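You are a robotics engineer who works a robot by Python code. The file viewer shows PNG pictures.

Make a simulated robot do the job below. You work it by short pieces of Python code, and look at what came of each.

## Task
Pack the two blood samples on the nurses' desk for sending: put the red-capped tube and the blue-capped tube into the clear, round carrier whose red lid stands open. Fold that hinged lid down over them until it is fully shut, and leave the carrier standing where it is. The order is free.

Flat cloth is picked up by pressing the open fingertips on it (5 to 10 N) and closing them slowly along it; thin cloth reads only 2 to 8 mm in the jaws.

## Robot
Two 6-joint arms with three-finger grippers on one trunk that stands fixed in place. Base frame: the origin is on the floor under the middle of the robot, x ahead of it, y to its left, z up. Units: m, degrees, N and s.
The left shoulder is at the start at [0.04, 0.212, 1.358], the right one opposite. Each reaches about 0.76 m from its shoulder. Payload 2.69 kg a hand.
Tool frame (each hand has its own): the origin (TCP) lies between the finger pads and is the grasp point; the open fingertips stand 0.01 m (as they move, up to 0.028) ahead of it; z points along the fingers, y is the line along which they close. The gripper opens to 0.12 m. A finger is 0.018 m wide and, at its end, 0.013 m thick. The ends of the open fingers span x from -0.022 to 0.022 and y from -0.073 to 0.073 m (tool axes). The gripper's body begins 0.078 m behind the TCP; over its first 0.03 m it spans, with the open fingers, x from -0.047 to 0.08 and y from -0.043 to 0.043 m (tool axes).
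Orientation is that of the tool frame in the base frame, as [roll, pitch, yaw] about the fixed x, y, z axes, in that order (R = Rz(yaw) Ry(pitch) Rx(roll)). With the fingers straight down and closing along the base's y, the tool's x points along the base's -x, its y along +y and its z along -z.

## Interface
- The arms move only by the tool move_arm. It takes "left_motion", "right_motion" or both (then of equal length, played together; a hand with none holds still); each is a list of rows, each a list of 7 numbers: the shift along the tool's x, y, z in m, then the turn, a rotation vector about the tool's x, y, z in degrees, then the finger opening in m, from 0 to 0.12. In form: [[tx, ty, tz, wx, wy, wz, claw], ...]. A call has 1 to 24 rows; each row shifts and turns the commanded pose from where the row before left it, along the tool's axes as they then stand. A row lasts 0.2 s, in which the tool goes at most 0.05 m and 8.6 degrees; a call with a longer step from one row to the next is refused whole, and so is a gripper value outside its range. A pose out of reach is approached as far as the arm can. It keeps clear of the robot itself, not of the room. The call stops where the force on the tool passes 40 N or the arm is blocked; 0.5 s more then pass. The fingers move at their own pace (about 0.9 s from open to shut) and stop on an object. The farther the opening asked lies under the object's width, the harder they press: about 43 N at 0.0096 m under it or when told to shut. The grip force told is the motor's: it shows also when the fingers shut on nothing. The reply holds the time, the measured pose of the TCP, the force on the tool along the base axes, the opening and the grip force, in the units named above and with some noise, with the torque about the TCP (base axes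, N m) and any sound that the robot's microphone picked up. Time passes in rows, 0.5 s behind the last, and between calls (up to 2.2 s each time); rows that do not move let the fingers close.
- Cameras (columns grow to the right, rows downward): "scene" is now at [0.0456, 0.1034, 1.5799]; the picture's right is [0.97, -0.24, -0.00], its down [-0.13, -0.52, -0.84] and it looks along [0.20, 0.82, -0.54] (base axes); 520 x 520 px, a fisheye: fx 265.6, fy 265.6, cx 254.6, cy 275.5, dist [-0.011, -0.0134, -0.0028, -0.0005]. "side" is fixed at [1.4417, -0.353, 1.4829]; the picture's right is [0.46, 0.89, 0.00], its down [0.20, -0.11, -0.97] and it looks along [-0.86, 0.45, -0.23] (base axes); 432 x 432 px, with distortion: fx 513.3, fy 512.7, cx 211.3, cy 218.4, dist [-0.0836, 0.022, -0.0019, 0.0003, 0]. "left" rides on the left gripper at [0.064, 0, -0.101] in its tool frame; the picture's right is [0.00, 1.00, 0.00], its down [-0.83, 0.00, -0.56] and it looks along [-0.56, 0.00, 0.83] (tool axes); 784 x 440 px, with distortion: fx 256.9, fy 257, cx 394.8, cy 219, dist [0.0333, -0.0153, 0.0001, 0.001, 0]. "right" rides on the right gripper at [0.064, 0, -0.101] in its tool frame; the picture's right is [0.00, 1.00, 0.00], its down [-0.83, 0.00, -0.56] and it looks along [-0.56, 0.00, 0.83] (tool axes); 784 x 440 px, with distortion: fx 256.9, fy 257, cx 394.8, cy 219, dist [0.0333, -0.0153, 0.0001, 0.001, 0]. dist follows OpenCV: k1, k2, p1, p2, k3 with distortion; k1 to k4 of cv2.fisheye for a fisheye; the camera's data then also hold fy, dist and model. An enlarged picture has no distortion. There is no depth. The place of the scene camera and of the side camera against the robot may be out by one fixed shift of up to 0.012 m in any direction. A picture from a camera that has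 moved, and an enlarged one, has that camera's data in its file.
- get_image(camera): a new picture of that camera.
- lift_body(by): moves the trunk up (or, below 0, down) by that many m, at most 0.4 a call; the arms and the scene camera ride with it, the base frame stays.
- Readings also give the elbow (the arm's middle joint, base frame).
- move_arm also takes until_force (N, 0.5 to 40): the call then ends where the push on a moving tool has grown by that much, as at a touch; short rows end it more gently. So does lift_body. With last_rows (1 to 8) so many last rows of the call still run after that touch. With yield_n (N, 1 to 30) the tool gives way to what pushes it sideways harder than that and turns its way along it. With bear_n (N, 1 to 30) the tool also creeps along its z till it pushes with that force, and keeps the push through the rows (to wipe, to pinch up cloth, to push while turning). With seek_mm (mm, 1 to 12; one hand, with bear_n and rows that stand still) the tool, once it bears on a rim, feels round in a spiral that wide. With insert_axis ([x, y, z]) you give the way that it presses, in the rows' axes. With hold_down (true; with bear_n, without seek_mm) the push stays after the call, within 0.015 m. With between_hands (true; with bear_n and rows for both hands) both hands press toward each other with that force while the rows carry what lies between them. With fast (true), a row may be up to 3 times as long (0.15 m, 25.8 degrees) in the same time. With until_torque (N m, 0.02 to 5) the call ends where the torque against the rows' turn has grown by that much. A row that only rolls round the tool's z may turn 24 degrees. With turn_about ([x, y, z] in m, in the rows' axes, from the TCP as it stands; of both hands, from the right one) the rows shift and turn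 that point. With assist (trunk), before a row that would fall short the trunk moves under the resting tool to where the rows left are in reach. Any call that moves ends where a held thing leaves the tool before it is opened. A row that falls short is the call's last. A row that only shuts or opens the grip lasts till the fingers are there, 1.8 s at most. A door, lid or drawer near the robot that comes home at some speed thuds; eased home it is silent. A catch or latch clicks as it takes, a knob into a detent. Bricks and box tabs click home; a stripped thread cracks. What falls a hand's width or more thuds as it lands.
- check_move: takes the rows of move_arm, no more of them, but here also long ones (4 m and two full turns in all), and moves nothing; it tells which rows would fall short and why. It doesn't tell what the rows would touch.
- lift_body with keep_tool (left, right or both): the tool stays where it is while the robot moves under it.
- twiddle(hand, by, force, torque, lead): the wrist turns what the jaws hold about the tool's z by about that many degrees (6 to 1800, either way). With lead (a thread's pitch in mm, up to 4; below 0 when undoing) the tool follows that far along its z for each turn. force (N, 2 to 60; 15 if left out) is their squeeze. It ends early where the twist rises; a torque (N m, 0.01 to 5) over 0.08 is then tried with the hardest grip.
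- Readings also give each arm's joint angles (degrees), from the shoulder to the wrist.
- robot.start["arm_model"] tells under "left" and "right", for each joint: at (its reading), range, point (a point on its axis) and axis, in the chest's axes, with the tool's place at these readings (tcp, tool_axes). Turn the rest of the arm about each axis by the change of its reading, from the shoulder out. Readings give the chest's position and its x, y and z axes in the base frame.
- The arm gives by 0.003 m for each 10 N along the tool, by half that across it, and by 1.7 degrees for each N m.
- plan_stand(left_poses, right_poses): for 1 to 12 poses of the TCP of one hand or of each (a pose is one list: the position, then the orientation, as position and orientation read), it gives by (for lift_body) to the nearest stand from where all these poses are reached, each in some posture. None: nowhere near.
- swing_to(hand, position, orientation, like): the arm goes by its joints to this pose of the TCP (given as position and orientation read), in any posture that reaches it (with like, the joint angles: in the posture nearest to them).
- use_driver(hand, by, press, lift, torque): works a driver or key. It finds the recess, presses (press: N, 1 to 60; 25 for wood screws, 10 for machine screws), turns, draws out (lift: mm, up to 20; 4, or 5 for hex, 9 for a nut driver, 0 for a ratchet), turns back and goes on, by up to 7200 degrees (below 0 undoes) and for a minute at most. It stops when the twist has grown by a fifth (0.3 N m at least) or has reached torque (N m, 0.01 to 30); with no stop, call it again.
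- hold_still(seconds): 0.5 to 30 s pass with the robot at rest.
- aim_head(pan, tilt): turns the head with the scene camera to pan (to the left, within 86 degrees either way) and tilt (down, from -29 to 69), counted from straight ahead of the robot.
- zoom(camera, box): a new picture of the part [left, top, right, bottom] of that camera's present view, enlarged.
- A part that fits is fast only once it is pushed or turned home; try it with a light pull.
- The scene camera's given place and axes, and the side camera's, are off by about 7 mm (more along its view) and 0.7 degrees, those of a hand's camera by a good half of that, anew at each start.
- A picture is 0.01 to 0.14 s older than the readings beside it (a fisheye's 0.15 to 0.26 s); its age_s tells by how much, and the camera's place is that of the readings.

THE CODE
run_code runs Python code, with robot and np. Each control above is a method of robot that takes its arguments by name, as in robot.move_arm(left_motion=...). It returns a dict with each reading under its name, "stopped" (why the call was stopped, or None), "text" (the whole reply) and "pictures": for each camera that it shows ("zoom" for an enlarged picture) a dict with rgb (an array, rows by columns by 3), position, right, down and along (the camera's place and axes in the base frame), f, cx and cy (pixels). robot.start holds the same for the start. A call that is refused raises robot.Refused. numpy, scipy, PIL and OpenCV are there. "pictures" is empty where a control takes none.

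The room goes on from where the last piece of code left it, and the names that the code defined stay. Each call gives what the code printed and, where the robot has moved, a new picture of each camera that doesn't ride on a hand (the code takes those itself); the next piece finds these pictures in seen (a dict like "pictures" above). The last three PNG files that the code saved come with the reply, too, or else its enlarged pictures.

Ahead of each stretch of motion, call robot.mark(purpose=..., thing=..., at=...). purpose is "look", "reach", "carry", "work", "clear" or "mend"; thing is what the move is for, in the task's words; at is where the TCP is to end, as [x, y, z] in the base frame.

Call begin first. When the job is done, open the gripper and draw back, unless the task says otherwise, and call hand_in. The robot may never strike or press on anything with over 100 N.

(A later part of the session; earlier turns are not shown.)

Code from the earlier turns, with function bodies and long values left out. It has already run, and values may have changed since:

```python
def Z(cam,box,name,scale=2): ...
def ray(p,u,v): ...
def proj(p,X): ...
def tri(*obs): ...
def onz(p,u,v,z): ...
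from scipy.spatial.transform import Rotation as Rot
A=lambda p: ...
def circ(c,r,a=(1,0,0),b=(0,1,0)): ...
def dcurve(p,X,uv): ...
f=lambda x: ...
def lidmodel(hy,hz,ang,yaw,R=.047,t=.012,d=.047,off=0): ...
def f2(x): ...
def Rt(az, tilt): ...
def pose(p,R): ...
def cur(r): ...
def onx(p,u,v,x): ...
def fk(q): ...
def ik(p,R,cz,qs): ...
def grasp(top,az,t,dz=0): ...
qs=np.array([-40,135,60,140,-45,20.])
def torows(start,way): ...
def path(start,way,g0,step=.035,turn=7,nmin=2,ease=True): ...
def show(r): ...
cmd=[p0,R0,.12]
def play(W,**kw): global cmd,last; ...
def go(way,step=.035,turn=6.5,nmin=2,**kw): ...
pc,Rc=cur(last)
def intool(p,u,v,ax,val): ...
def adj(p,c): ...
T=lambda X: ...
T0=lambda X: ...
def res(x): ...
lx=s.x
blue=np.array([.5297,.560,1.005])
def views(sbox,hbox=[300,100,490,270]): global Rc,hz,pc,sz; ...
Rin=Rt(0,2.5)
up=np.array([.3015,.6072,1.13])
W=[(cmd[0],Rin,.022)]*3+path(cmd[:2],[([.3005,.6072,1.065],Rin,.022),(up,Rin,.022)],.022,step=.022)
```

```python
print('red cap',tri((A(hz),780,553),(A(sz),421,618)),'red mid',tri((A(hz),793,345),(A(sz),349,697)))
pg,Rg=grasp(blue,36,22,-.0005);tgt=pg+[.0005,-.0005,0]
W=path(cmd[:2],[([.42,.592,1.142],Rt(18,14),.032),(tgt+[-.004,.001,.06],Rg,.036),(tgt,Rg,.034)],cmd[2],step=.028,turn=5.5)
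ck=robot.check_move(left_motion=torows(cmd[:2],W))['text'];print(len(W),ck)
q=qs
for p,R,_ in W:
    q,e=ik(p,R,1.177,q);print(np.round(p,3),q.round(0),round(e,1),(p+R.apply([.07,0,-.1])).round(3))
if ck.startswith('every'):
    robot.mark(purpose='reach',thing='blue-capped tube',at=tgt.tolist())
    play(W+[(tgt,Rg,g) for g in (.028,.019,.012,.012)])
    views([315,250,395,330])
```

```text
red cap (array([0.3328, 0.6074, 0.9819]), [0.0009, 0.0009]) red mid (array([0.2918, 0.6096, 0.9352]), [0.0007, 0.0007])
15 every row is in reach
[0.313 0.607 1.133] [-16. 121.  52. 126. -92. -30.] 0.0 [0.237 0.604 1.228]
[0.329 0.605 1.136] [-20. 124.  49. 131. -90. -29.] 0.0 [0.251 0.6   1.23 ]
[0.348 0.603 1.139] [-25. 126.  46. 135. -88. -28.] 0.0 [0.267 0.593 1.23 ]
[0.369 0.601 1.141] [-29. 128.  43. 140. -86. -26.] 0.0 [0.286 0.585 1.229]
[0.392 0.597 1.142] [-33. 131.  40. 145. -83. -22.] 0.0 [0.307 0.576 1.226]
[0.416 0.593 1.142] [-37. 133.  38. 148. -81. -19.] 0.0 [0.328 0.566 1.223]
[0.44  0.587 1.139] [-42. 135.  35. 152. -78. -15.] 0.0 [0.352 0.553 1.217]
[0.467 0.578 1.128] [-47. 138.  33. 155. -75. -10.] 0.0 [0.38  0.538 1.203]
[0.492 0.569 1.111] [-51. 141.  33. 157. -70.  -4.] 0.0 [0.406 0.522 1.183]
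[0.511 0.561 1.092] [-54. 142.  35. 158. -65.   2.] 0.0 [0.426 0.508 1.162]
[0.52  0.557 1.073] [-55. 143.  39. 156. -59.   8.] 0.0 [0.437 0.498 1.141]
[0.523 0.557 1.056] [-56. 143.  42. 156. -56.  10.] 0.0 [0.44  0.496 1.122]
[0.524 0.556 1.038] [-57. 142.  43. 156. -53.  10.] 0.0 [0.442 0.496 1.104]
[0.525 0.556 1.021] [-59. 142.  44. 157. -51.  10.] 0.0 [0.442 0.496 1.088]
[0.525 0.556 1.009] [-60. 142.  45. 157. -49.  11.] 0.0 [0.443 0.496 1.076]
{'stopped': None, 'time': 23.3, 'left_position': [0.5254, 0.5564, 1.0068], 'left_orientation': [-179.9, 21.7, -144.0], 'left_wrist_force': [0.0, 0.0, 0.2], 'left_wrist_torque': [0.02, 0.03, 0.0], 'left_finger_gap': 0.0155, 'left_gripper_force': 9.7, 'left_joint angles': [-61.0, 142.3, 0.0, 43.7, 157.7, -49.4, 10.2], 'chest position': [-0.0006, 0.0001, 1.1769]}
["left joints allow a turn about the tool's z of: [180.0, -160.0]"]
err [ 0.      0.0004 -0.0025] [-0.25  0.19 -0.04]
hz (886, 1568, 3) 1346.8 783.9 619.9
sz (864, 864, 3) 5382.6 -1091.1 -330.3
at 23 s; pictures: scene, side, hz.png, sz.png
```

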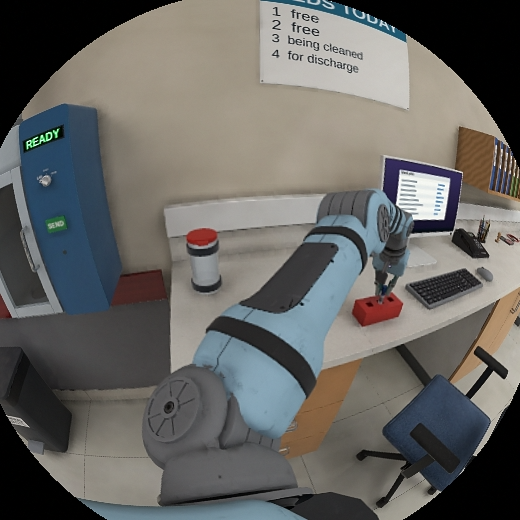

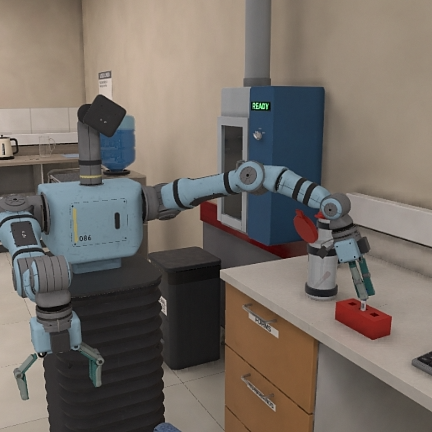

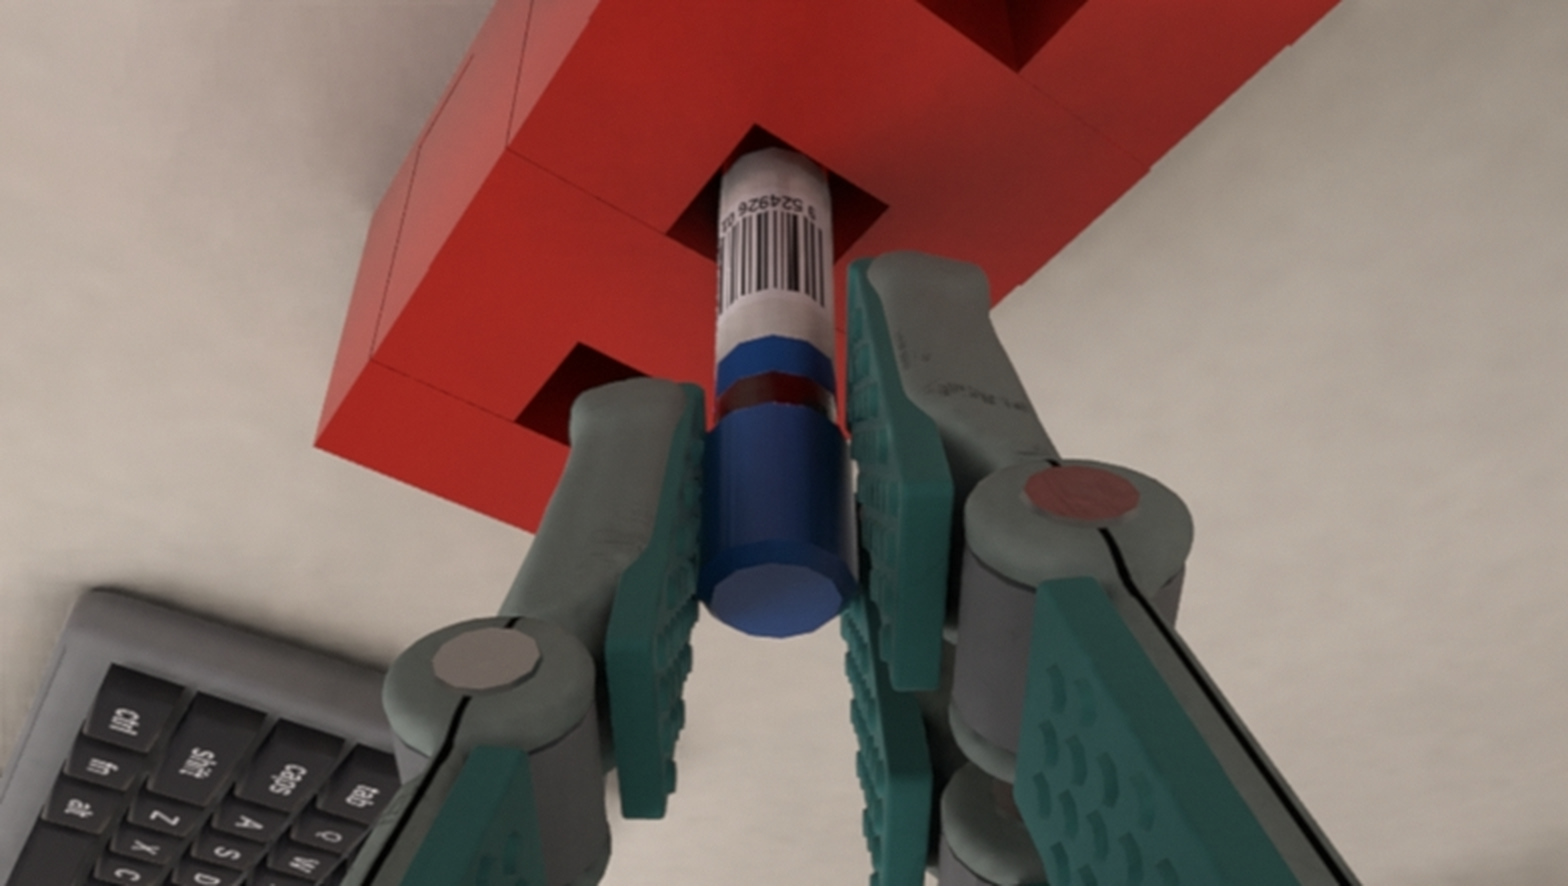

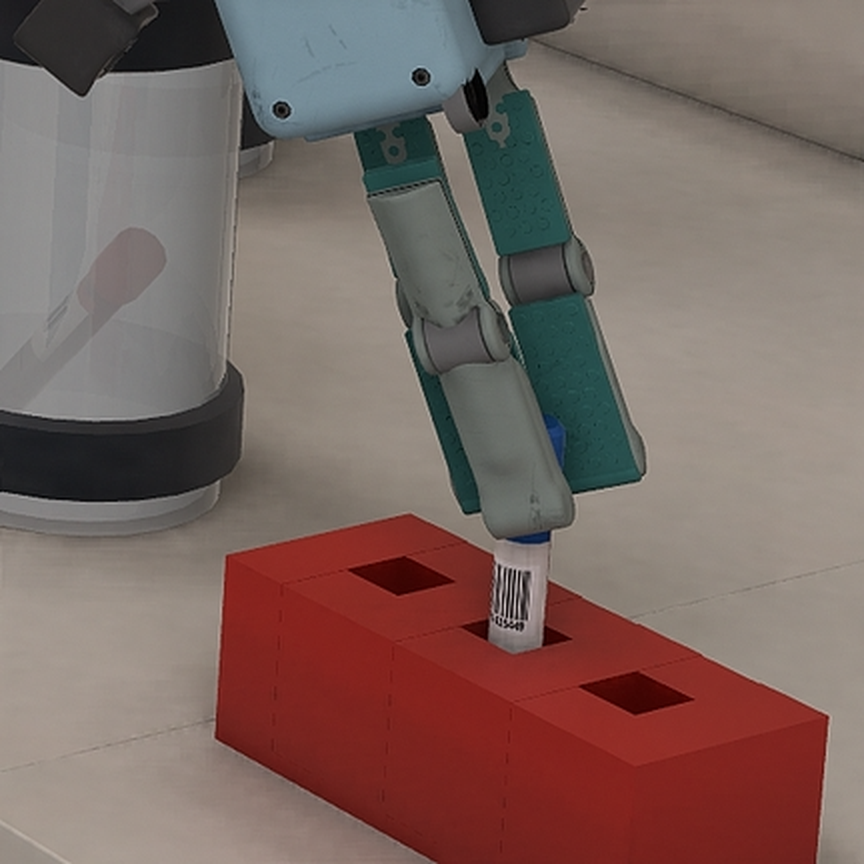

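```python
cc=np.array([.3006,.6111])
btop=Rc.inv().apply(blue-pc);bbot=Rc.inv().apply(blue-[0,0,.0935]-pc);print(btop,bbot)
btop[1]=bbot[1]=0
redL=np.linspace([.2675,.611,.9105],[.3328,.6074,.9819],40);redr=np.where(np.linspace(0,1,40)>.78,.0085,.0066)
def fpts(g):
    d=(g-.0154)/2;L=[]
    for sx in (1,-1):
        L+=[[sx*.022,.022+d,.027],[sx*.023,.028+d,-.028],[sx*.022,.030+d*.4,-.058],[sx*.009,-.022-d,.027],[sx*.01,-.027-d,-.028],[sx*.009,-.031-d*.4,-.058]]
    return np.array(L)
tips=np.array([[x,y,.028] for x in np.linspace(-.022,.022,7) for y in (.008,.015,.024)]+[[x,y,.028] for x in (-.009,0,.009) for y in (-.008,-.024)])
body=np.array([[x,-.043,-.082] for x in (-.024,0,.024)]+[[x,-.037,-.082] for x in (-.031,.031)])
H,u,n,ex,cs=lidmodel(*lx,lx[4])
def Rb(az,t,ro): return Rot.from_euler('x',-ro,degrees=True)*Rt(az,t)
def clear(p,R):
    F=p+R.apply(fpts(.022));tb=p+R.apply(np.linspace(btop,bbot,30))
    c1=.0405-np.linalg.norm(F[:,:2]-cc,axis=1).max()
    c2=.0405-.0066-np.linalg.norm(tb[:,:2]-cc,axis=1).max()
    c3=min((np.linalg.norm((tb+[0,0,dz])[:,None]-redL[None],axis=2)-redr-.0066).min() for dz in (0,.01,.02,.03))
    c4=(np.linalg.norm((p+R.apply(tips))[:,None]-redL[None],axis=2)-redr).min()
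    c5=(-(p+R.apply(body)-H)@n).min()
    return np.array([c1,c2,c3,c4,c5])
print('as red',clear(np.array([.3038,.608,1.0148]),Rin).round(4))
from scipy.optimize import minimize
for z in (1.013,1.016,1.02):
    ob=lambda x:-min(clear(np.array([x[0]/1000,x[1]/1000,z]),Rb(*x[2:])))*1000+.02*abs(x[3])
    s=min((minimize(ob,[303,606,a,3,2],method='Nelder-Mead',options=dict(maxiter=3000,initial_simplex=np.array([303,606,a,3,2])+np.vstack([np.zeros(5),np.eye(5)*1.5]))) for a in (10,20,30)),key=lambda s:s.fun)
    p=np.array([s.x[0]/1000,s.x[1]/1000,z]);R=Rb(*s.x[2:])
    print(z,s.x.round(1),clear(p,R).round(4),(p+R.apply(bbot)).round(4),ik(p,R,1.177,qs))
```

```text
[-0.00453277  0.00039151  0.00374042] [0.03003856 0.00054314 0.09061418]
as red [ 0.0028  0.0108 -0.0104  0.0034  0.0053]
1.013 [304.5 604.9  19.3   3.5   5.4] [0.0039 0.0039 0.0051 0.0048 0.0039] [0.2814 0.5881 0.9219] (array([-15.35159022, 106.25380423,  62.6673782 , 116.66272661,
       -82.57773143,  -7.47080749]), np.float64(3.873441318817265e-12))
1.016 [304.1 605.5  20.    2.7   4.2] [0.0042 0.0043 0.0051 0.0075 0.0042] [0.2799 0.59   0.925 ] (array([-15.57134957, 106.99059964,  63.11287862, 116.12995086,
       -82.73570731,  -6.22464555]), np.float64(6.742331332093392e-13))
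1.02 [303.2 606.5  20.3   1.8   2.7] [0.0044 0.0046 0.0047 0.0114 0.0048] [0.2777 0.5927 0.929 ] (array([-15.44233187, 107.69456289,  63.74980977, 115.14017068,
       -83.09626213,  -5.08677129]), np.float64(4.559071224253247e-13))
at 23 s; pictures: none, as the robot has not moved
```

```python
Rin2=Rb(19.5,3.3,5.0);pin=np.array([.3044,.6051,1.014])-[.0008,.0008,-.0012]
hi=np.array([.318,.612,1.195])
W=path(cmd[:2],[(cmd[0]+[0,0,.058],Rg,.012),(cmd[0]+[0,0,.072],Rg,.012),([.43,.588,1.18],Rb(28,16,1),.012),(hi,Rb(19.5,7,3),.012),([.308,.608,1.14],Rb(19.5,4,4.5),.012),([pin[0],pin[1],1.095],Rin2,.012),([pin[0],pin[1],1.062],Rin2,.012)],.012,step=.027,turn=5)
ck=robot.check_move(left_motion=torows(cmd[:2],W))['text'];print(len(W),ck)
q=qs
for p,R,_ in W:
    q,e=ik(p,R,1.177,q);b=p+R.apply(bbot);print(np.round(p,3),q.round(0),round(e,1),b.round(3),np.linalg.norm(b[:2]-cc).round(3))
ok=all(not(b[2]<1.085 and .031<np.linalg.norm(b[:2]-cc)<.07) for b in [p+R.apply(bbot) for p,R,_ in W]);print(ok)
if ck.startswith('every') and ok:
    robot.mark(purpose='carry',thing='blue-capped tube',at=pin.tolist())
    play(W)
    views([275,190,385,305],[230,60,560,330])
```

```text
23 every row is in reach
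[0.525 0.556 1.019] [-59. 142.  44. 157. -50.  10.] 0.0 [0.53  0.56  0.924] 0.235
[0.525 0.556 1.031] [-58. 142.  43. 156. -52.  10.] 0.0 [0.53  0.56  0.936] 0.235
[0.525 0.556 1.046] [-57. 143.  42. 156. -55.  10.] 0.0 [0.53  0.56  0.951] 0.235
[0.525 0.556 1.064] [-56. 143.  39. 157. -58.   9.] 0.0 [0.53  0.56  0.969] 0.235
[0.525 0.556 1.083] [-56. 144.  35. 158. -62.   8.] 0.0 [0.53  0.559 0.988] 0.235
[0.521 0.558 1.102] [-57. 144.  28. 160. -69.   4.] 0.0 [0.525 0.56  1.006] 0.23
[0.51  0.562 1.122] [-57. 144.  22. 161. -75.   0.] 0.0 [0.512 0.563 1.026] 0.217
[0.492 0.568 1.142] [-56. 143.  19. 161. -81.  -4.] 0.0 [0.493 0.568 1.046] 0.197
[0.471 0.575 1.159] [-52. 141.  19. 159. -84.  -7.] 0.0 [0.47  0.574 1.064] 0.174
[0.448 0.583 1.173] [-47. 139.  21. 156. -86.  -9.] 0.0 [0.445 0.58  1.078] 0.148
[0.425 0.589 1.181] [-42. 137.  24. 153. -88. -11.] 0.0 [0.421 0.585 1.086] 0.123
[0.398 0.596 1.186] [-38. 135.  26. 150. -91. -15.] 0.0 [0.391 0.59  1.091] 0.092
[0.367 0.603 1.191] [-32. 132.  29. 145. -94. -17.] 0.0 [0.356 0.595 1.096] 0.058
[0.339 0.609 1.194] [-28. 130.  30. 141. -98. -20.] 0.0 [0.325 0.6   1.099] 0.027
[0.321 0.612 1.195] [ -28.  129.   27.  140. -102.  -24.] 0.0 [0.304 0.601 1.102] 0.011
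[0.314 0.611 1.187] [ -27.  128.   29.  139. -102.  -25.] 0.0 [0.295 0.599 1.094] 0.013
[0.31  0.609 1.16 ] [-22. 125.  39. 134. -98. -20.] 0.0 [0.289 0.596 1.068] 0.019
[0.307 0.608 1.136] [-19. 122.  45. 131. -95. -17.] 0.0 [0.285 0.592 1.044] 0.024
[0.305 0.606 1.116] [-16. 119.  51. 127. -93. -14.] 0.0 [0.282 0.59  1.025] 0.028
[0.304 0.604 1.099] [-15. 116.  54. 125. -92. -12.] 0.0 [0.28  0.588 1.008] 0.031
[0.304 0.604 1.084] [-14. 114.  57. 123. -90. -11.] 0.0 [0.28  0.588 0.993] 0.031
[0.304 0.604 1.072] [-14. 113.  58. 121. -89. -10.] 0.0 [0.28  0.588 0.98 ] 0.031
[0.304 0.604 1.062] [-14. 111.  59. 120. -88.  -9.] 0.0 [0.28  0.588 0.971] 0.031
True
{'stopped': None, 'time': 28.5, 'left_position': [0.3042, 0.604, 1.0608], 'left_orientation': [-175.2, 1.8, -160.4], 'left_wrist_force': [0.1, 0.5, -0.8], 'left_wrist_torque': [-0.01, -0.02, 0.03], 'left_finger_gap': 0.0155, 'left_gripper_force': 10.2, 'left_joint angles': [-13.0, 111.2, 0.0, 60.1, 119.6, -87.7, -8.3], 'chest position': [-0.0005, 0.0002, 1.1764]}
["left joints allow a turn about the tool's z of: [160.0, -180.0]"]
err [ 0.0006 -0.0003 -0.0012] [-0.02 -0.2  -0.11]
hz (886, 1568, 3) 851.2 784.7 521.7
sz (864, 864, 3) 3806.6 -456.1 212.5
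at 28 s; pictures: scene, side, hz.png, sz.png
```

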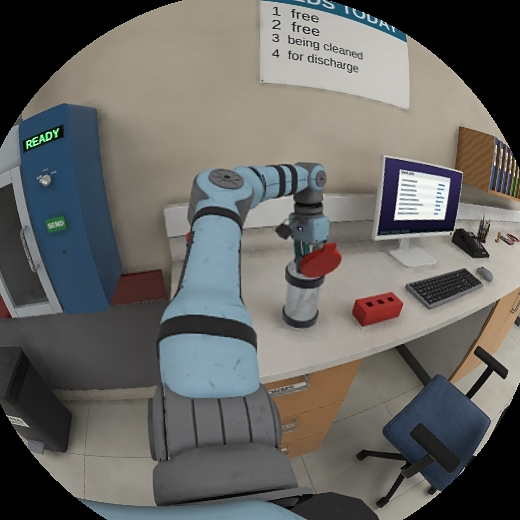

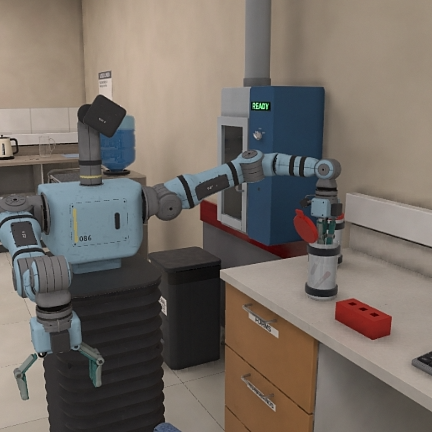

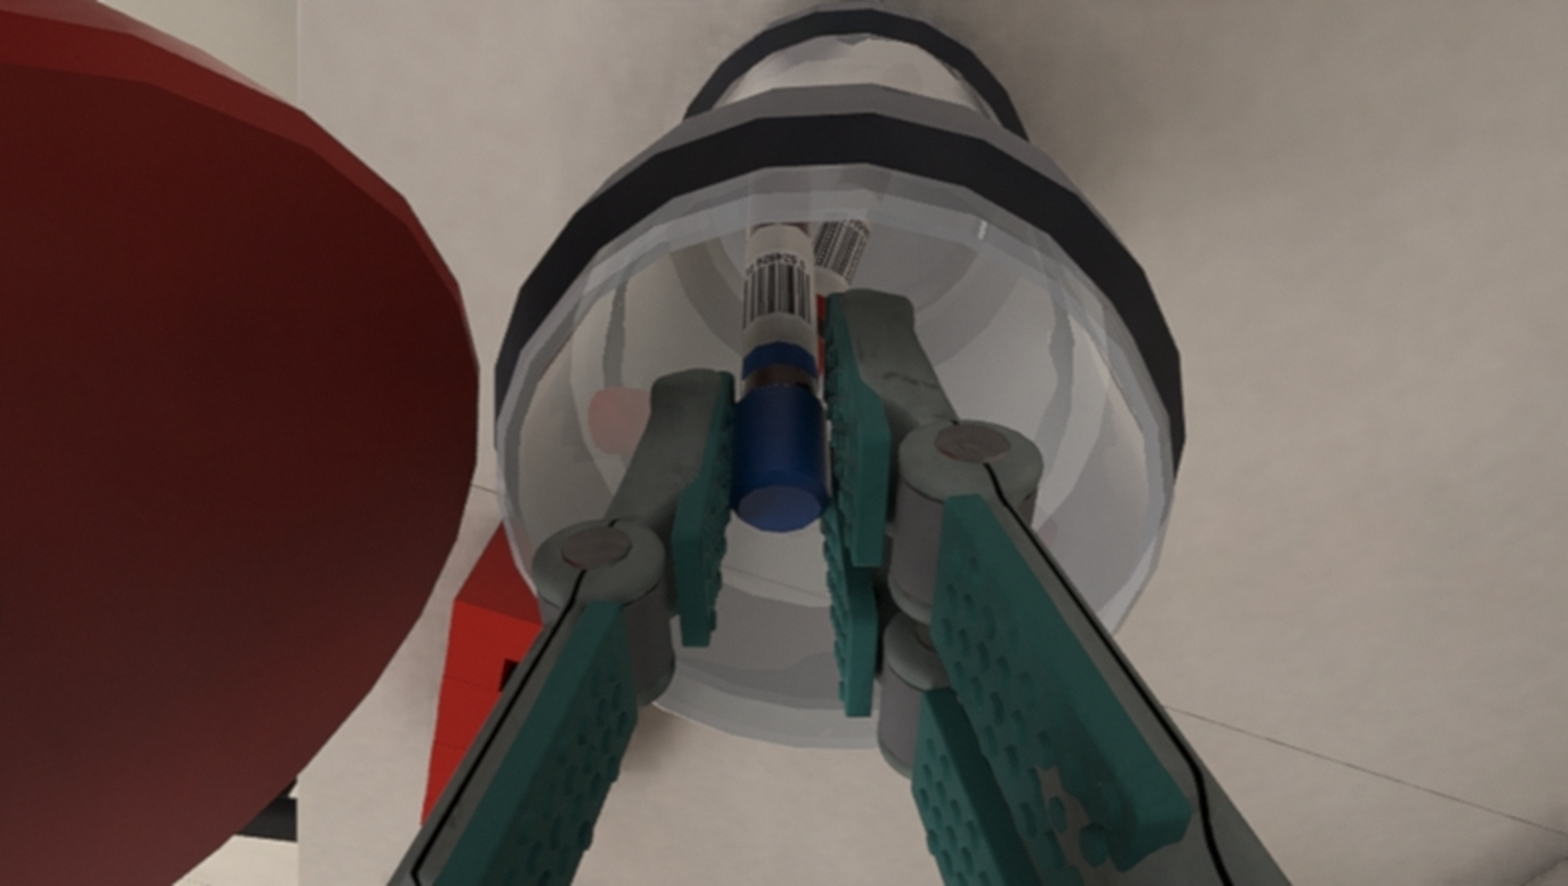

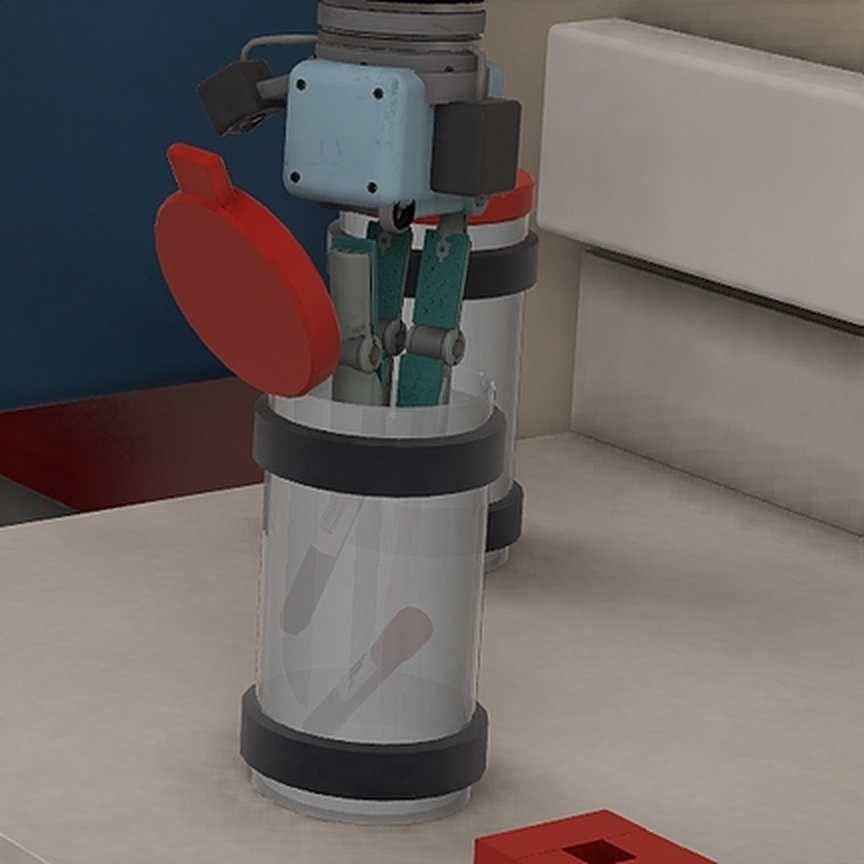

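```python
pin=pin+[0,.0008,0]
r=go([(pin,Rin2,.012)],step=.01,until_force=3)
Z('side',[275,190,385,305],'s0')
if not r['stopped']:
    up=np.array([.3035,.608,1.135])
    robot.mark(purpose='clear',thing='blue-capped tube',at=up.tolist())
    play([(cmd[0],Rin2,.022)]*3+path(cmd[:2],[([.304,.606,1.065],Rin2,.022),(up,Rin2,.022)],.022,step=.022))
views([275,190,385,305],[260,10,530,240])
```

```text
{'stopped': None, 'time': 30.8, 'left_position': [0.3034, 0.6063, 1.0132], 'left_orientation': [-175.2, 1.8, -160.4], 'left_wrist_force': [0.0, -1.0, 0.0], 'left_wrist_torque': [0.01, 0.0, -0.02], 'left_finger_gap': 0.0155, 'left_gripper_force': 10.6, 'left_joint angles': [-14.1, 105.8, 0.0, 63.6, 115.3, -82.9, -6.5], 'chest position': [-0.0005, 0.0004, 1.1764]}
["left joints allow a turn about the tool's z of: [160.0, -180.0]"]
err [-0.0002  0.0012 -0.002 ] [-0.02 -0.2  -0.11]
s0 (864, 864, 3) 3806.6 -456.1 212.5
{'stopped': None, 'time': 33.7, 'left_position': [0.3047, 0.6076, 1.1346], 'left_orientation': [-175.4, 1.6, -160.4], 'left_wrist_force': [0.6, 0.4, 0.9], 'left_wrist_torque': [-0.06, -0.02, 0.02], 'left_finger_gap': 0.0225, 'left_gripper_force': 0.1, 'left_joint angles': [-19.7, 121.5, 0.0, 45.1, 131.1, -96.0, -17.2], 'chest position': [-0.0006, 0.0001, 1.1764]}
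["left joints allow a turn about the tool's z of: [150.0, -190.0]"]
err [ 0.0012 -0.0004 -0.0004] [ 0.1   0.06 -0.1 ]
hz (886, 1568, 3) 1004.2 784.5 805.1
sz (864, 864, 3) 3806.6 -456.1 212.5
at 34 s; pictures: scene, side, s0.png, hz.png, sz.png
```

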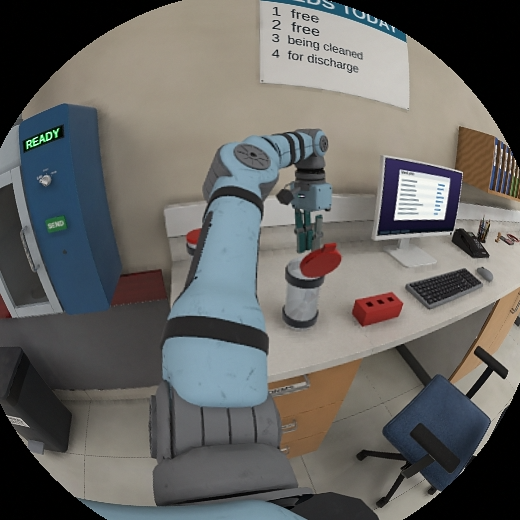

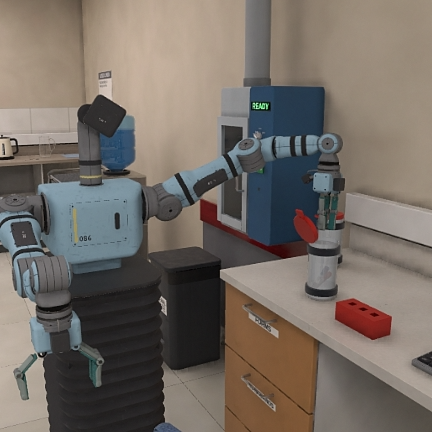

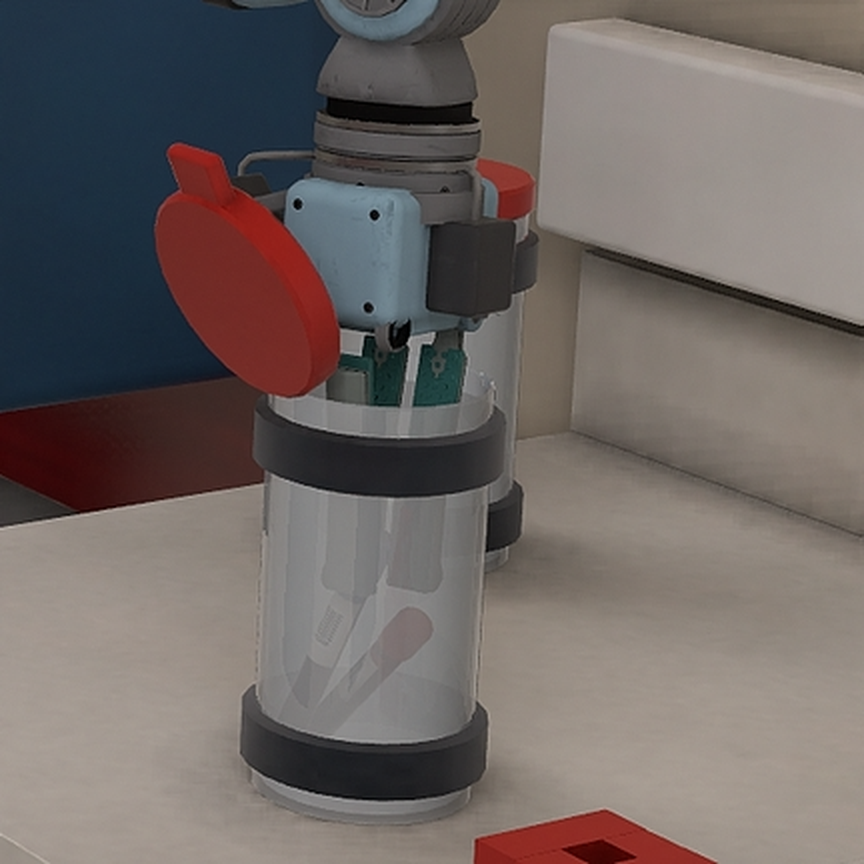

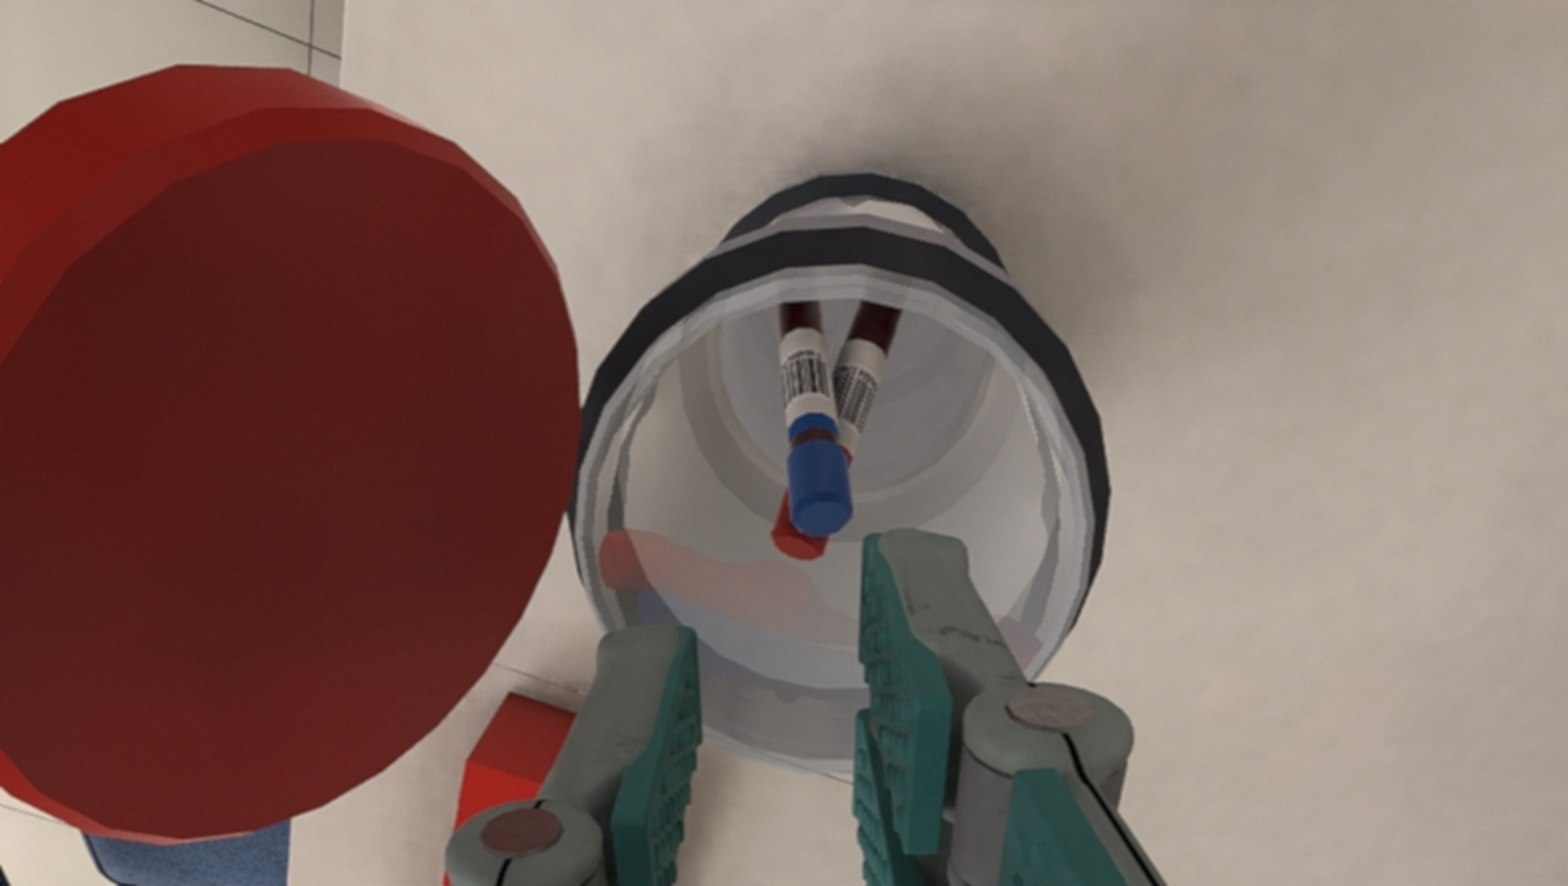

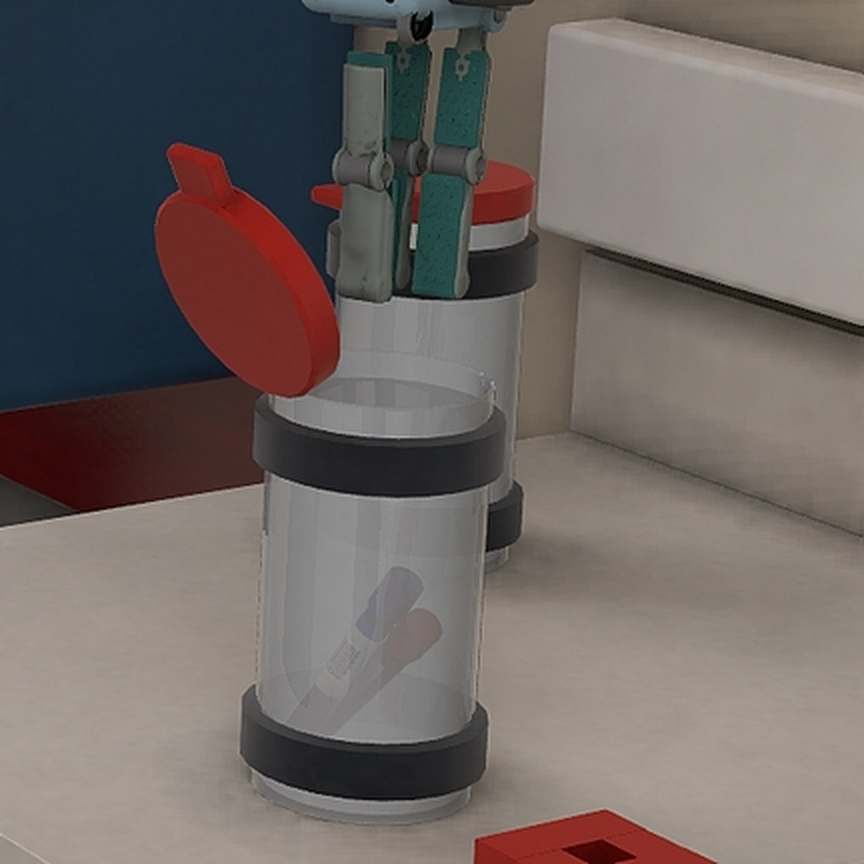

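```python
hg=np.array([.5645,1.076]);Rl=Rt(0,0);X=.3003
def lidtcp(a):
    r=np.interp(a,[0,30,60,90],[.072,.073,.078,.083]);c,s=np.cos(np.radians(a)),np.sin(np.radians(a));u=np.array([c,s]);n=np.array([-s,c])
    if a>90:
        t=hg+.111*u+np.interp(a,[90,100],[.0085,.005])*n;return np.array([X,t[0]-.0135,t[1]+np.interp(a,[90,115],[-.001,.004])])
    k=hg+r*u+.0085*n;return np.array([X,k[0]-.0135,k[1]+.027])
b=lidtcp(115)+[0,-.010,0]
W1=path(cmd[:2],[([.302,.592,1.195],Rb(12,2,3),.008),([X,.54,1.226],Rb(4,1,1),0),([X,.492,1.221],Rl,0),([X,.484,1.198],Rl,0),(b,Rl,0)],cmd[2],step=.026)
W2=[(lidtcp(a),Rl,0) for a in (115,112,109,106,103,100,97,94)]
ck=robot.check_move(left_motion=torows(cmd[:2],W1+W2))['text'];print(ck)
print(np.array([w[0] for w in W1+W2]).round(3))
print(robot.check_move(left_motion=torows(cmd[:2],[(lidtcp(a),Rl,0) for a in range(115,-1,-5)]))['text'])
if ck.startswith('every'):
    robot.mark(purpose='reach',thing='red lid',at=b.tolist());play(W1)
    robot.mark(purpose='work',thing='red lid',at=lidtcp(0).tolist());play(W2)
    views([275,190,385,305],[260,10,560,270])
```

```text
every row is in reach
[[0.303 0.607 1.148]
 [0.303 0.604 1.165]
 [0.302 0.598 1.184]
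 [0.302 0.588 1.201]
 [0.301 0.567 1.217]
 [0.3   0.542 1.226]
 [0.3   0.515 1.225]
 [0.3   0.493 1.221]
 [0.3   0.485 1.205]
 [0.3   0.485 1.189]
 [0.3   0.49  1.178]
 [0.3   0.5   1.178]
 [0.3   0.505 1.18 ]
 [0.3   0.51  1.182]
 [0.3   0.516 1.184]
 [0.3   0.521 1.185]
 [0.3   0.527 1.185]
 [0.3   0.531 1.186]
 [0.3   0.536 1.186]]
every row is in reach
{'stopped': None, 'time': 36.3, 'left_position': [0.3001, 0.4911, 1.1772], 'left_orientation': [179.9, 0.0, -179.9], 'left_wrist_force': [0.5, 0.5, -0.3], 'left_wrist_torque': [0.02, 0.03, 0.01], 'left_finger_gap': 0.0001, 'left_gripper_force': 34.3, 'left_joint angles': [0.2, 128.4, 0.0, 82.0, 128.0, -95.0, -6.2], 'chest position': [-0.0005, 0.0004, 1.1764]}
["left joints allow a turn about the tool's z of: [160.0, -170.0]"]
err [-0.0002  0.0015 -0.0013] [0.1 0.  0.1]
{'stopped': None, 'time': 38.5, 'left_position': [0.299, 0.5367, 1.1846], 'left_orientation': [-179.8, 0.0, -180.0], 'left_wrist_force': [0.3, -0.3, -0.6], 'left_wrist_torque': [0.0, -0.01, 0.01], 'left_finger_gap': 0.0001, 'left_gripper_force': 34.7, 'left_joint angles': [-5.3, 127.8, 0.0, 67.3, 127.3, -98.6, -17.9], 'chest position': [-0.0002, -0.0, 1.178]}
["left joints allow a turn about the tool's z of: [150.0, -190.0]"]
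err [-0.0013  0.0005 -0.0014] [-0.2 -0.   0. ]
hz (886, 1568, 3) 887.0 734.1 711.3
sz (864, 864, 3) 3806.6 -456.1 212.5
at 38 s; pictures: scene, side, hz.png, sz.png
```

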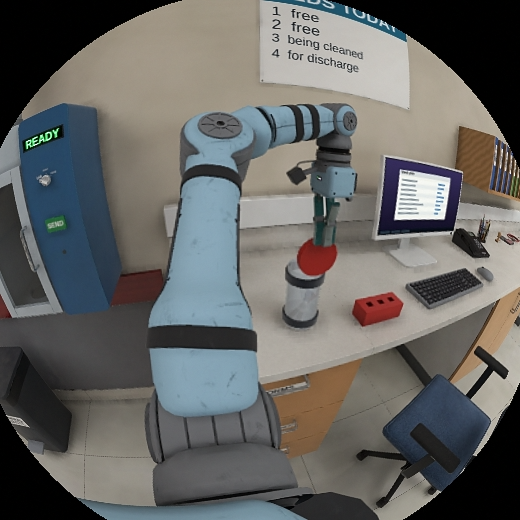

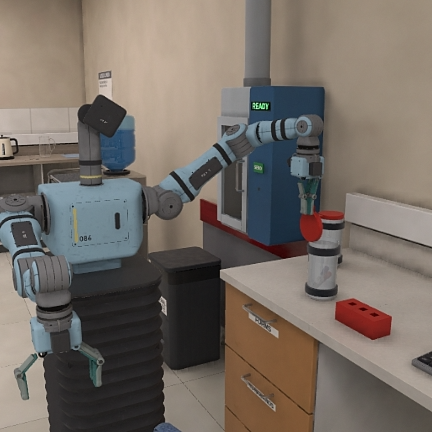

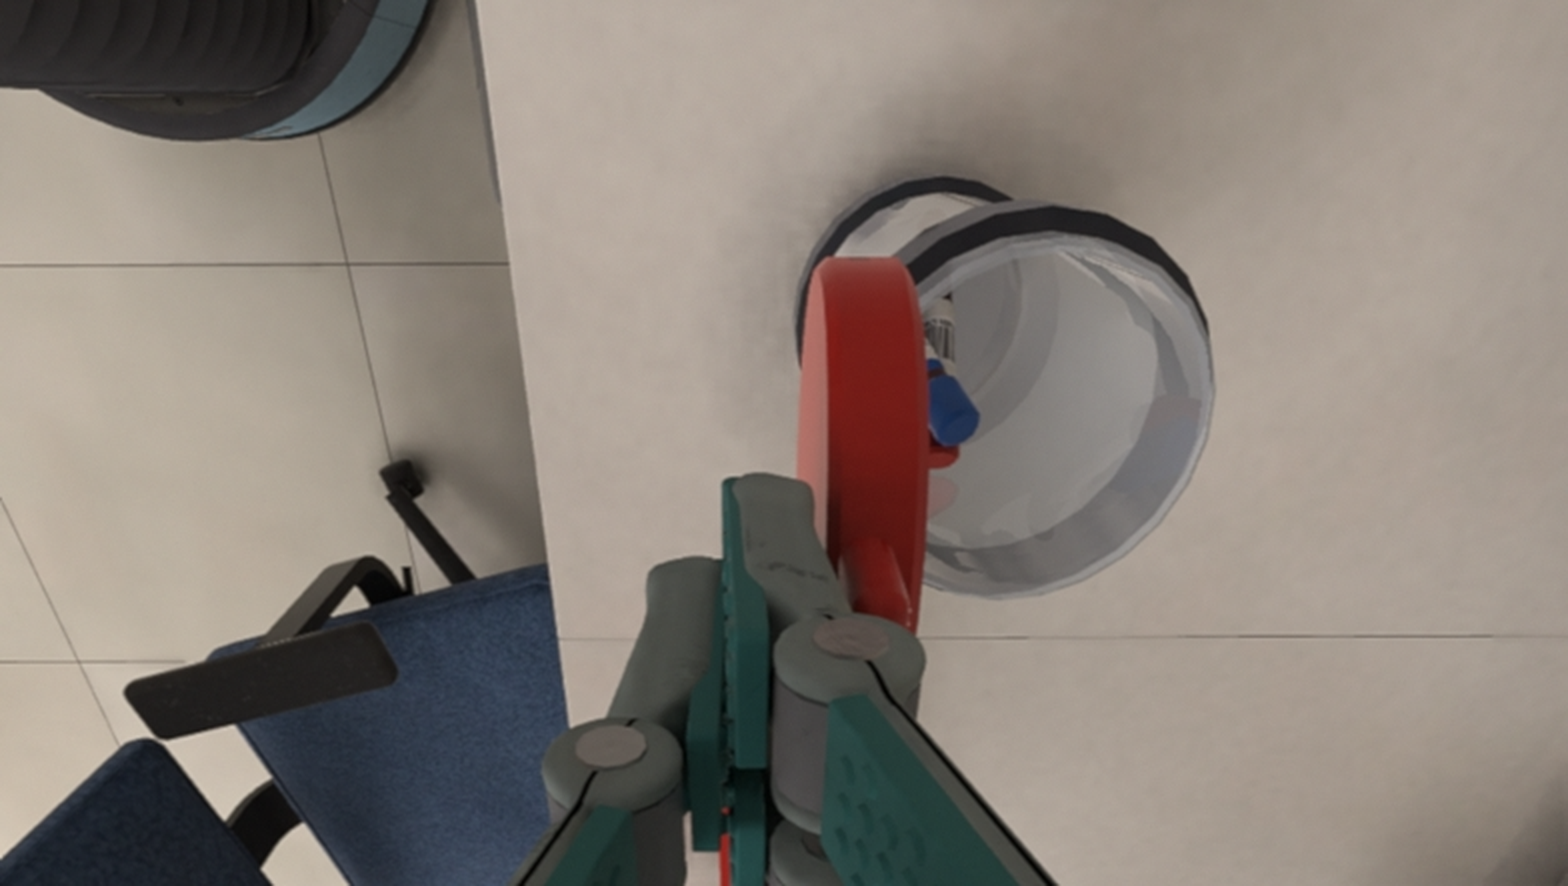

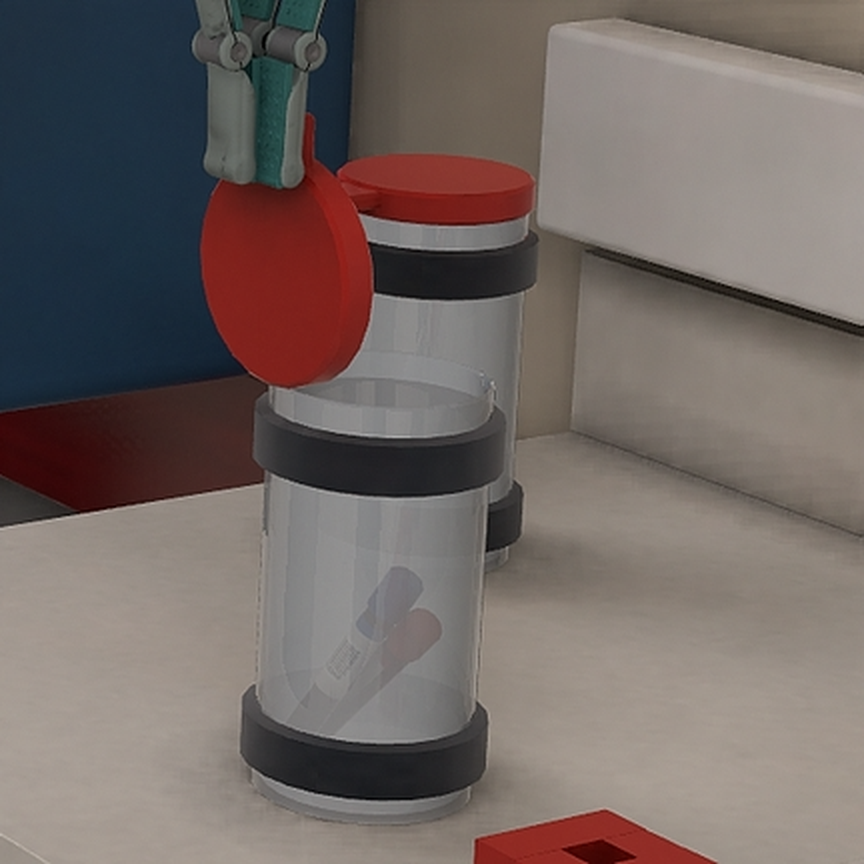

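```python
play([(lidtcp(a),Rl,0) for a in list(range(90,14,-5))+[12,10]])
views([275,190,385,305],[240,40,560,320])
```

```text
{'stopped': None, 'time': 42.5, 'left_position': [0.3003, 0.6213, 1.123], 'left_orientation': [-179.9, 0.0, -180.0], 'left_wrist_force': [0.1, -1.0, 0.7], 'left_wrist_torque': [-0.03, 0.01, -0.01], 'left_finger_gap': 0.0001, 'left_gripper_force': 35.0, 'left_joint angles': [-22.3, 121.7, 0.0, 45.2, 127.9, -94.2, -36.8], 'chest position': [-0.0001, 0.0001, 1.1781]}
["left joints allow a turn about the tool's z of: [130.0, -210.0]"]
err [ 0.      0.0005 -0.0009] [-0.1 -0.   0. ]
hz (886, 1568, 3) 821.4 769.1 565.7
sz (864, 864, 3) 3806.6 -456.1 212.5
at 42 s; pictures: scene, side, hz.png, sz.png
```

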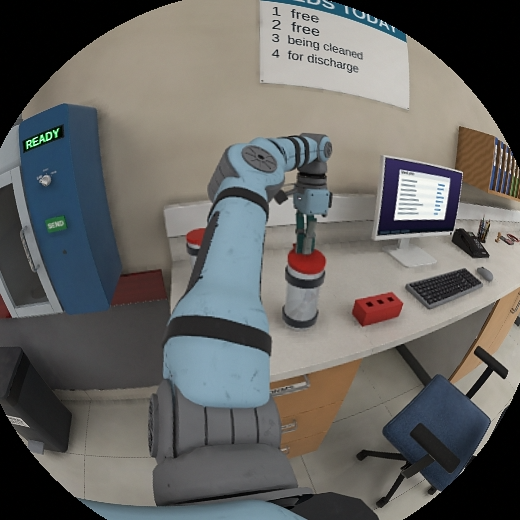

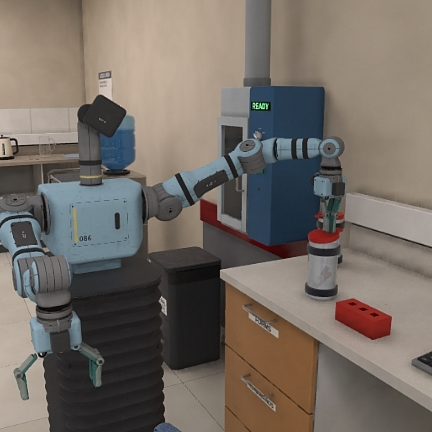

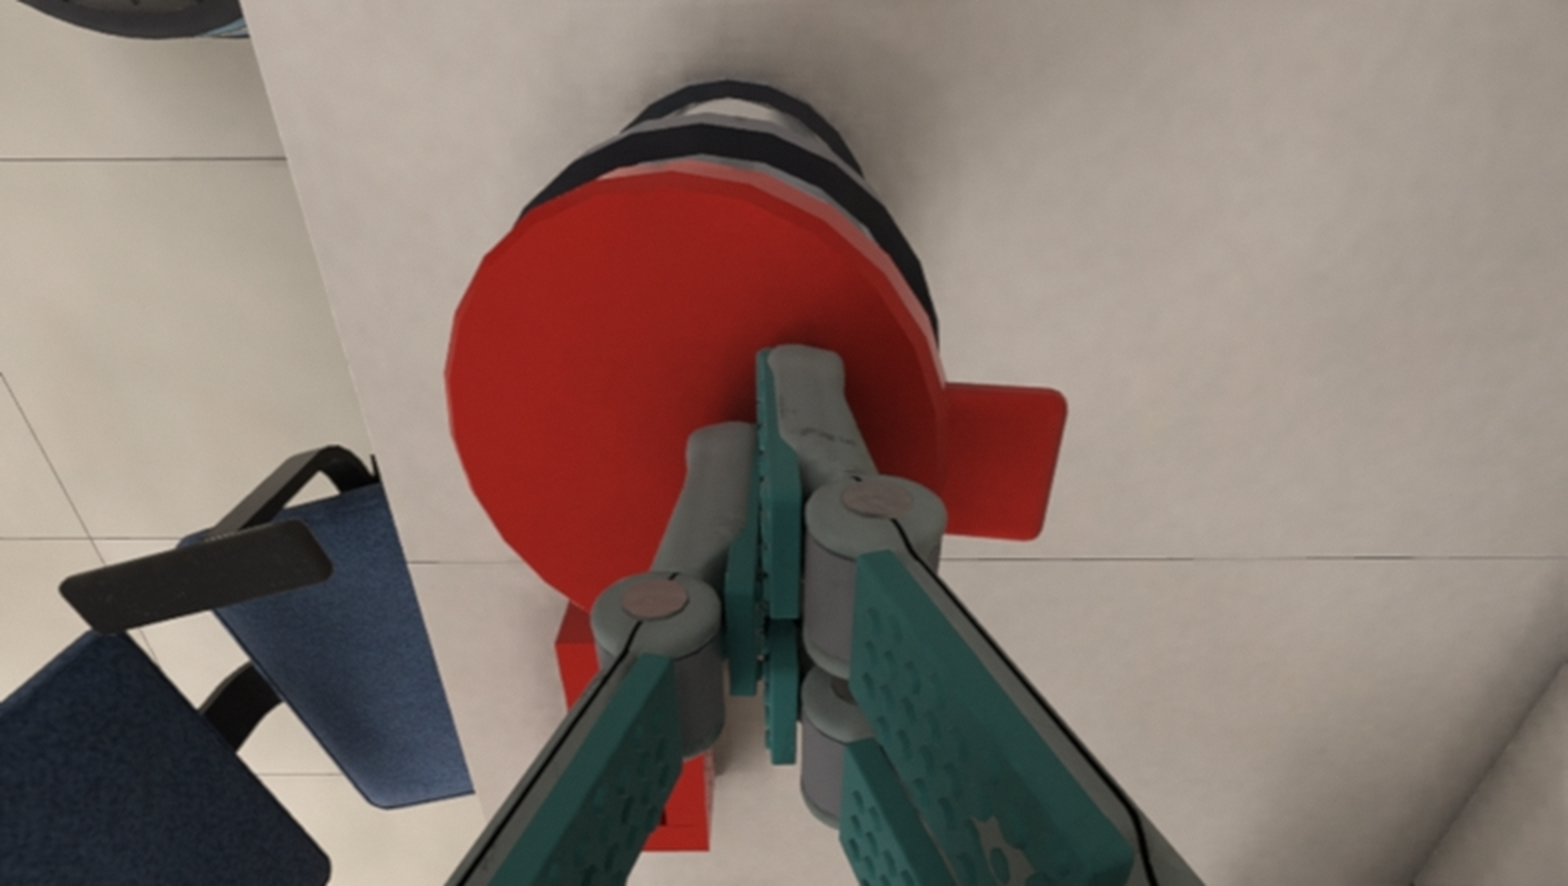

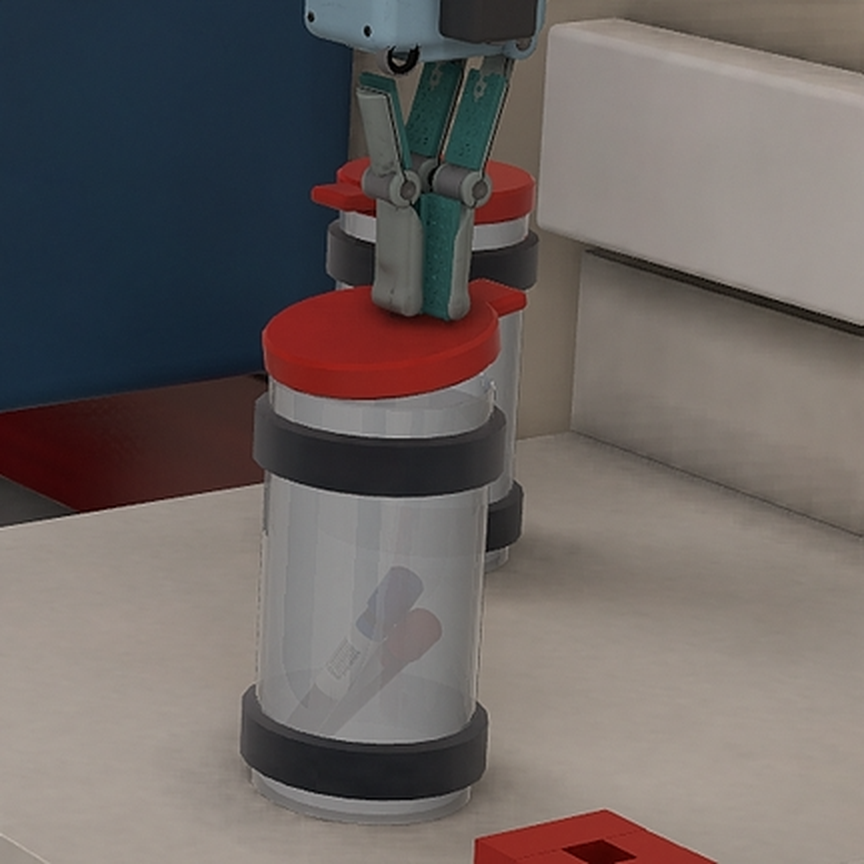

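```python
W=[(lidtcp(a),Rl,0) for a in (8,6,4,2,1,0)]+[(lidtcp(0)-[0,0,.001*k],Rl,0) for k in range(1,7)]
play(W,until_force=10)
views([295,215,355,275],[240,40,560,320])
```

```text
{'stopped': "stopped in row 11 (left hand): the force on the tool changed by as much as was asked; the commanded pose now lies on the row's line, as far along as the tool got", 'time': 45.2, 'left_position': [0.2997, 0.6228, 1.1107], 'left_orientation': [179.6, 0.1, -179.8], 'left_wrist_force': [0.6, 1.0, 2.7], 'left_wrist_torque': [0.05, 0.01, -0.01], 'left_finger_gap': 0.0001, 'left_gripper_force': 37.3, 'left_joint angles': [-21.5, 120.2, 0.0, 47.5, 126.2, -92.3, -35.6], 'chest position': [-0.0003, -0.0002, 1.1781]}
["left joints allow a turn about the tool's z of: [130.0, -210.0]", 'heard: click', "stopped in row 11 (left hand): the force on the tool changed by as much as was asked; the commanded pose now lies on the row's line, as far along as the tool got"]
err [0. 0. 0.] [0. 0. 0.]
hz (886, 1568, 3) 821.4 769.1 565.7
sz (864, 864, 3) 7276.0 -1188.1 50.5
at 45 s; pictures: scene, side, hz.png, sz.png
```

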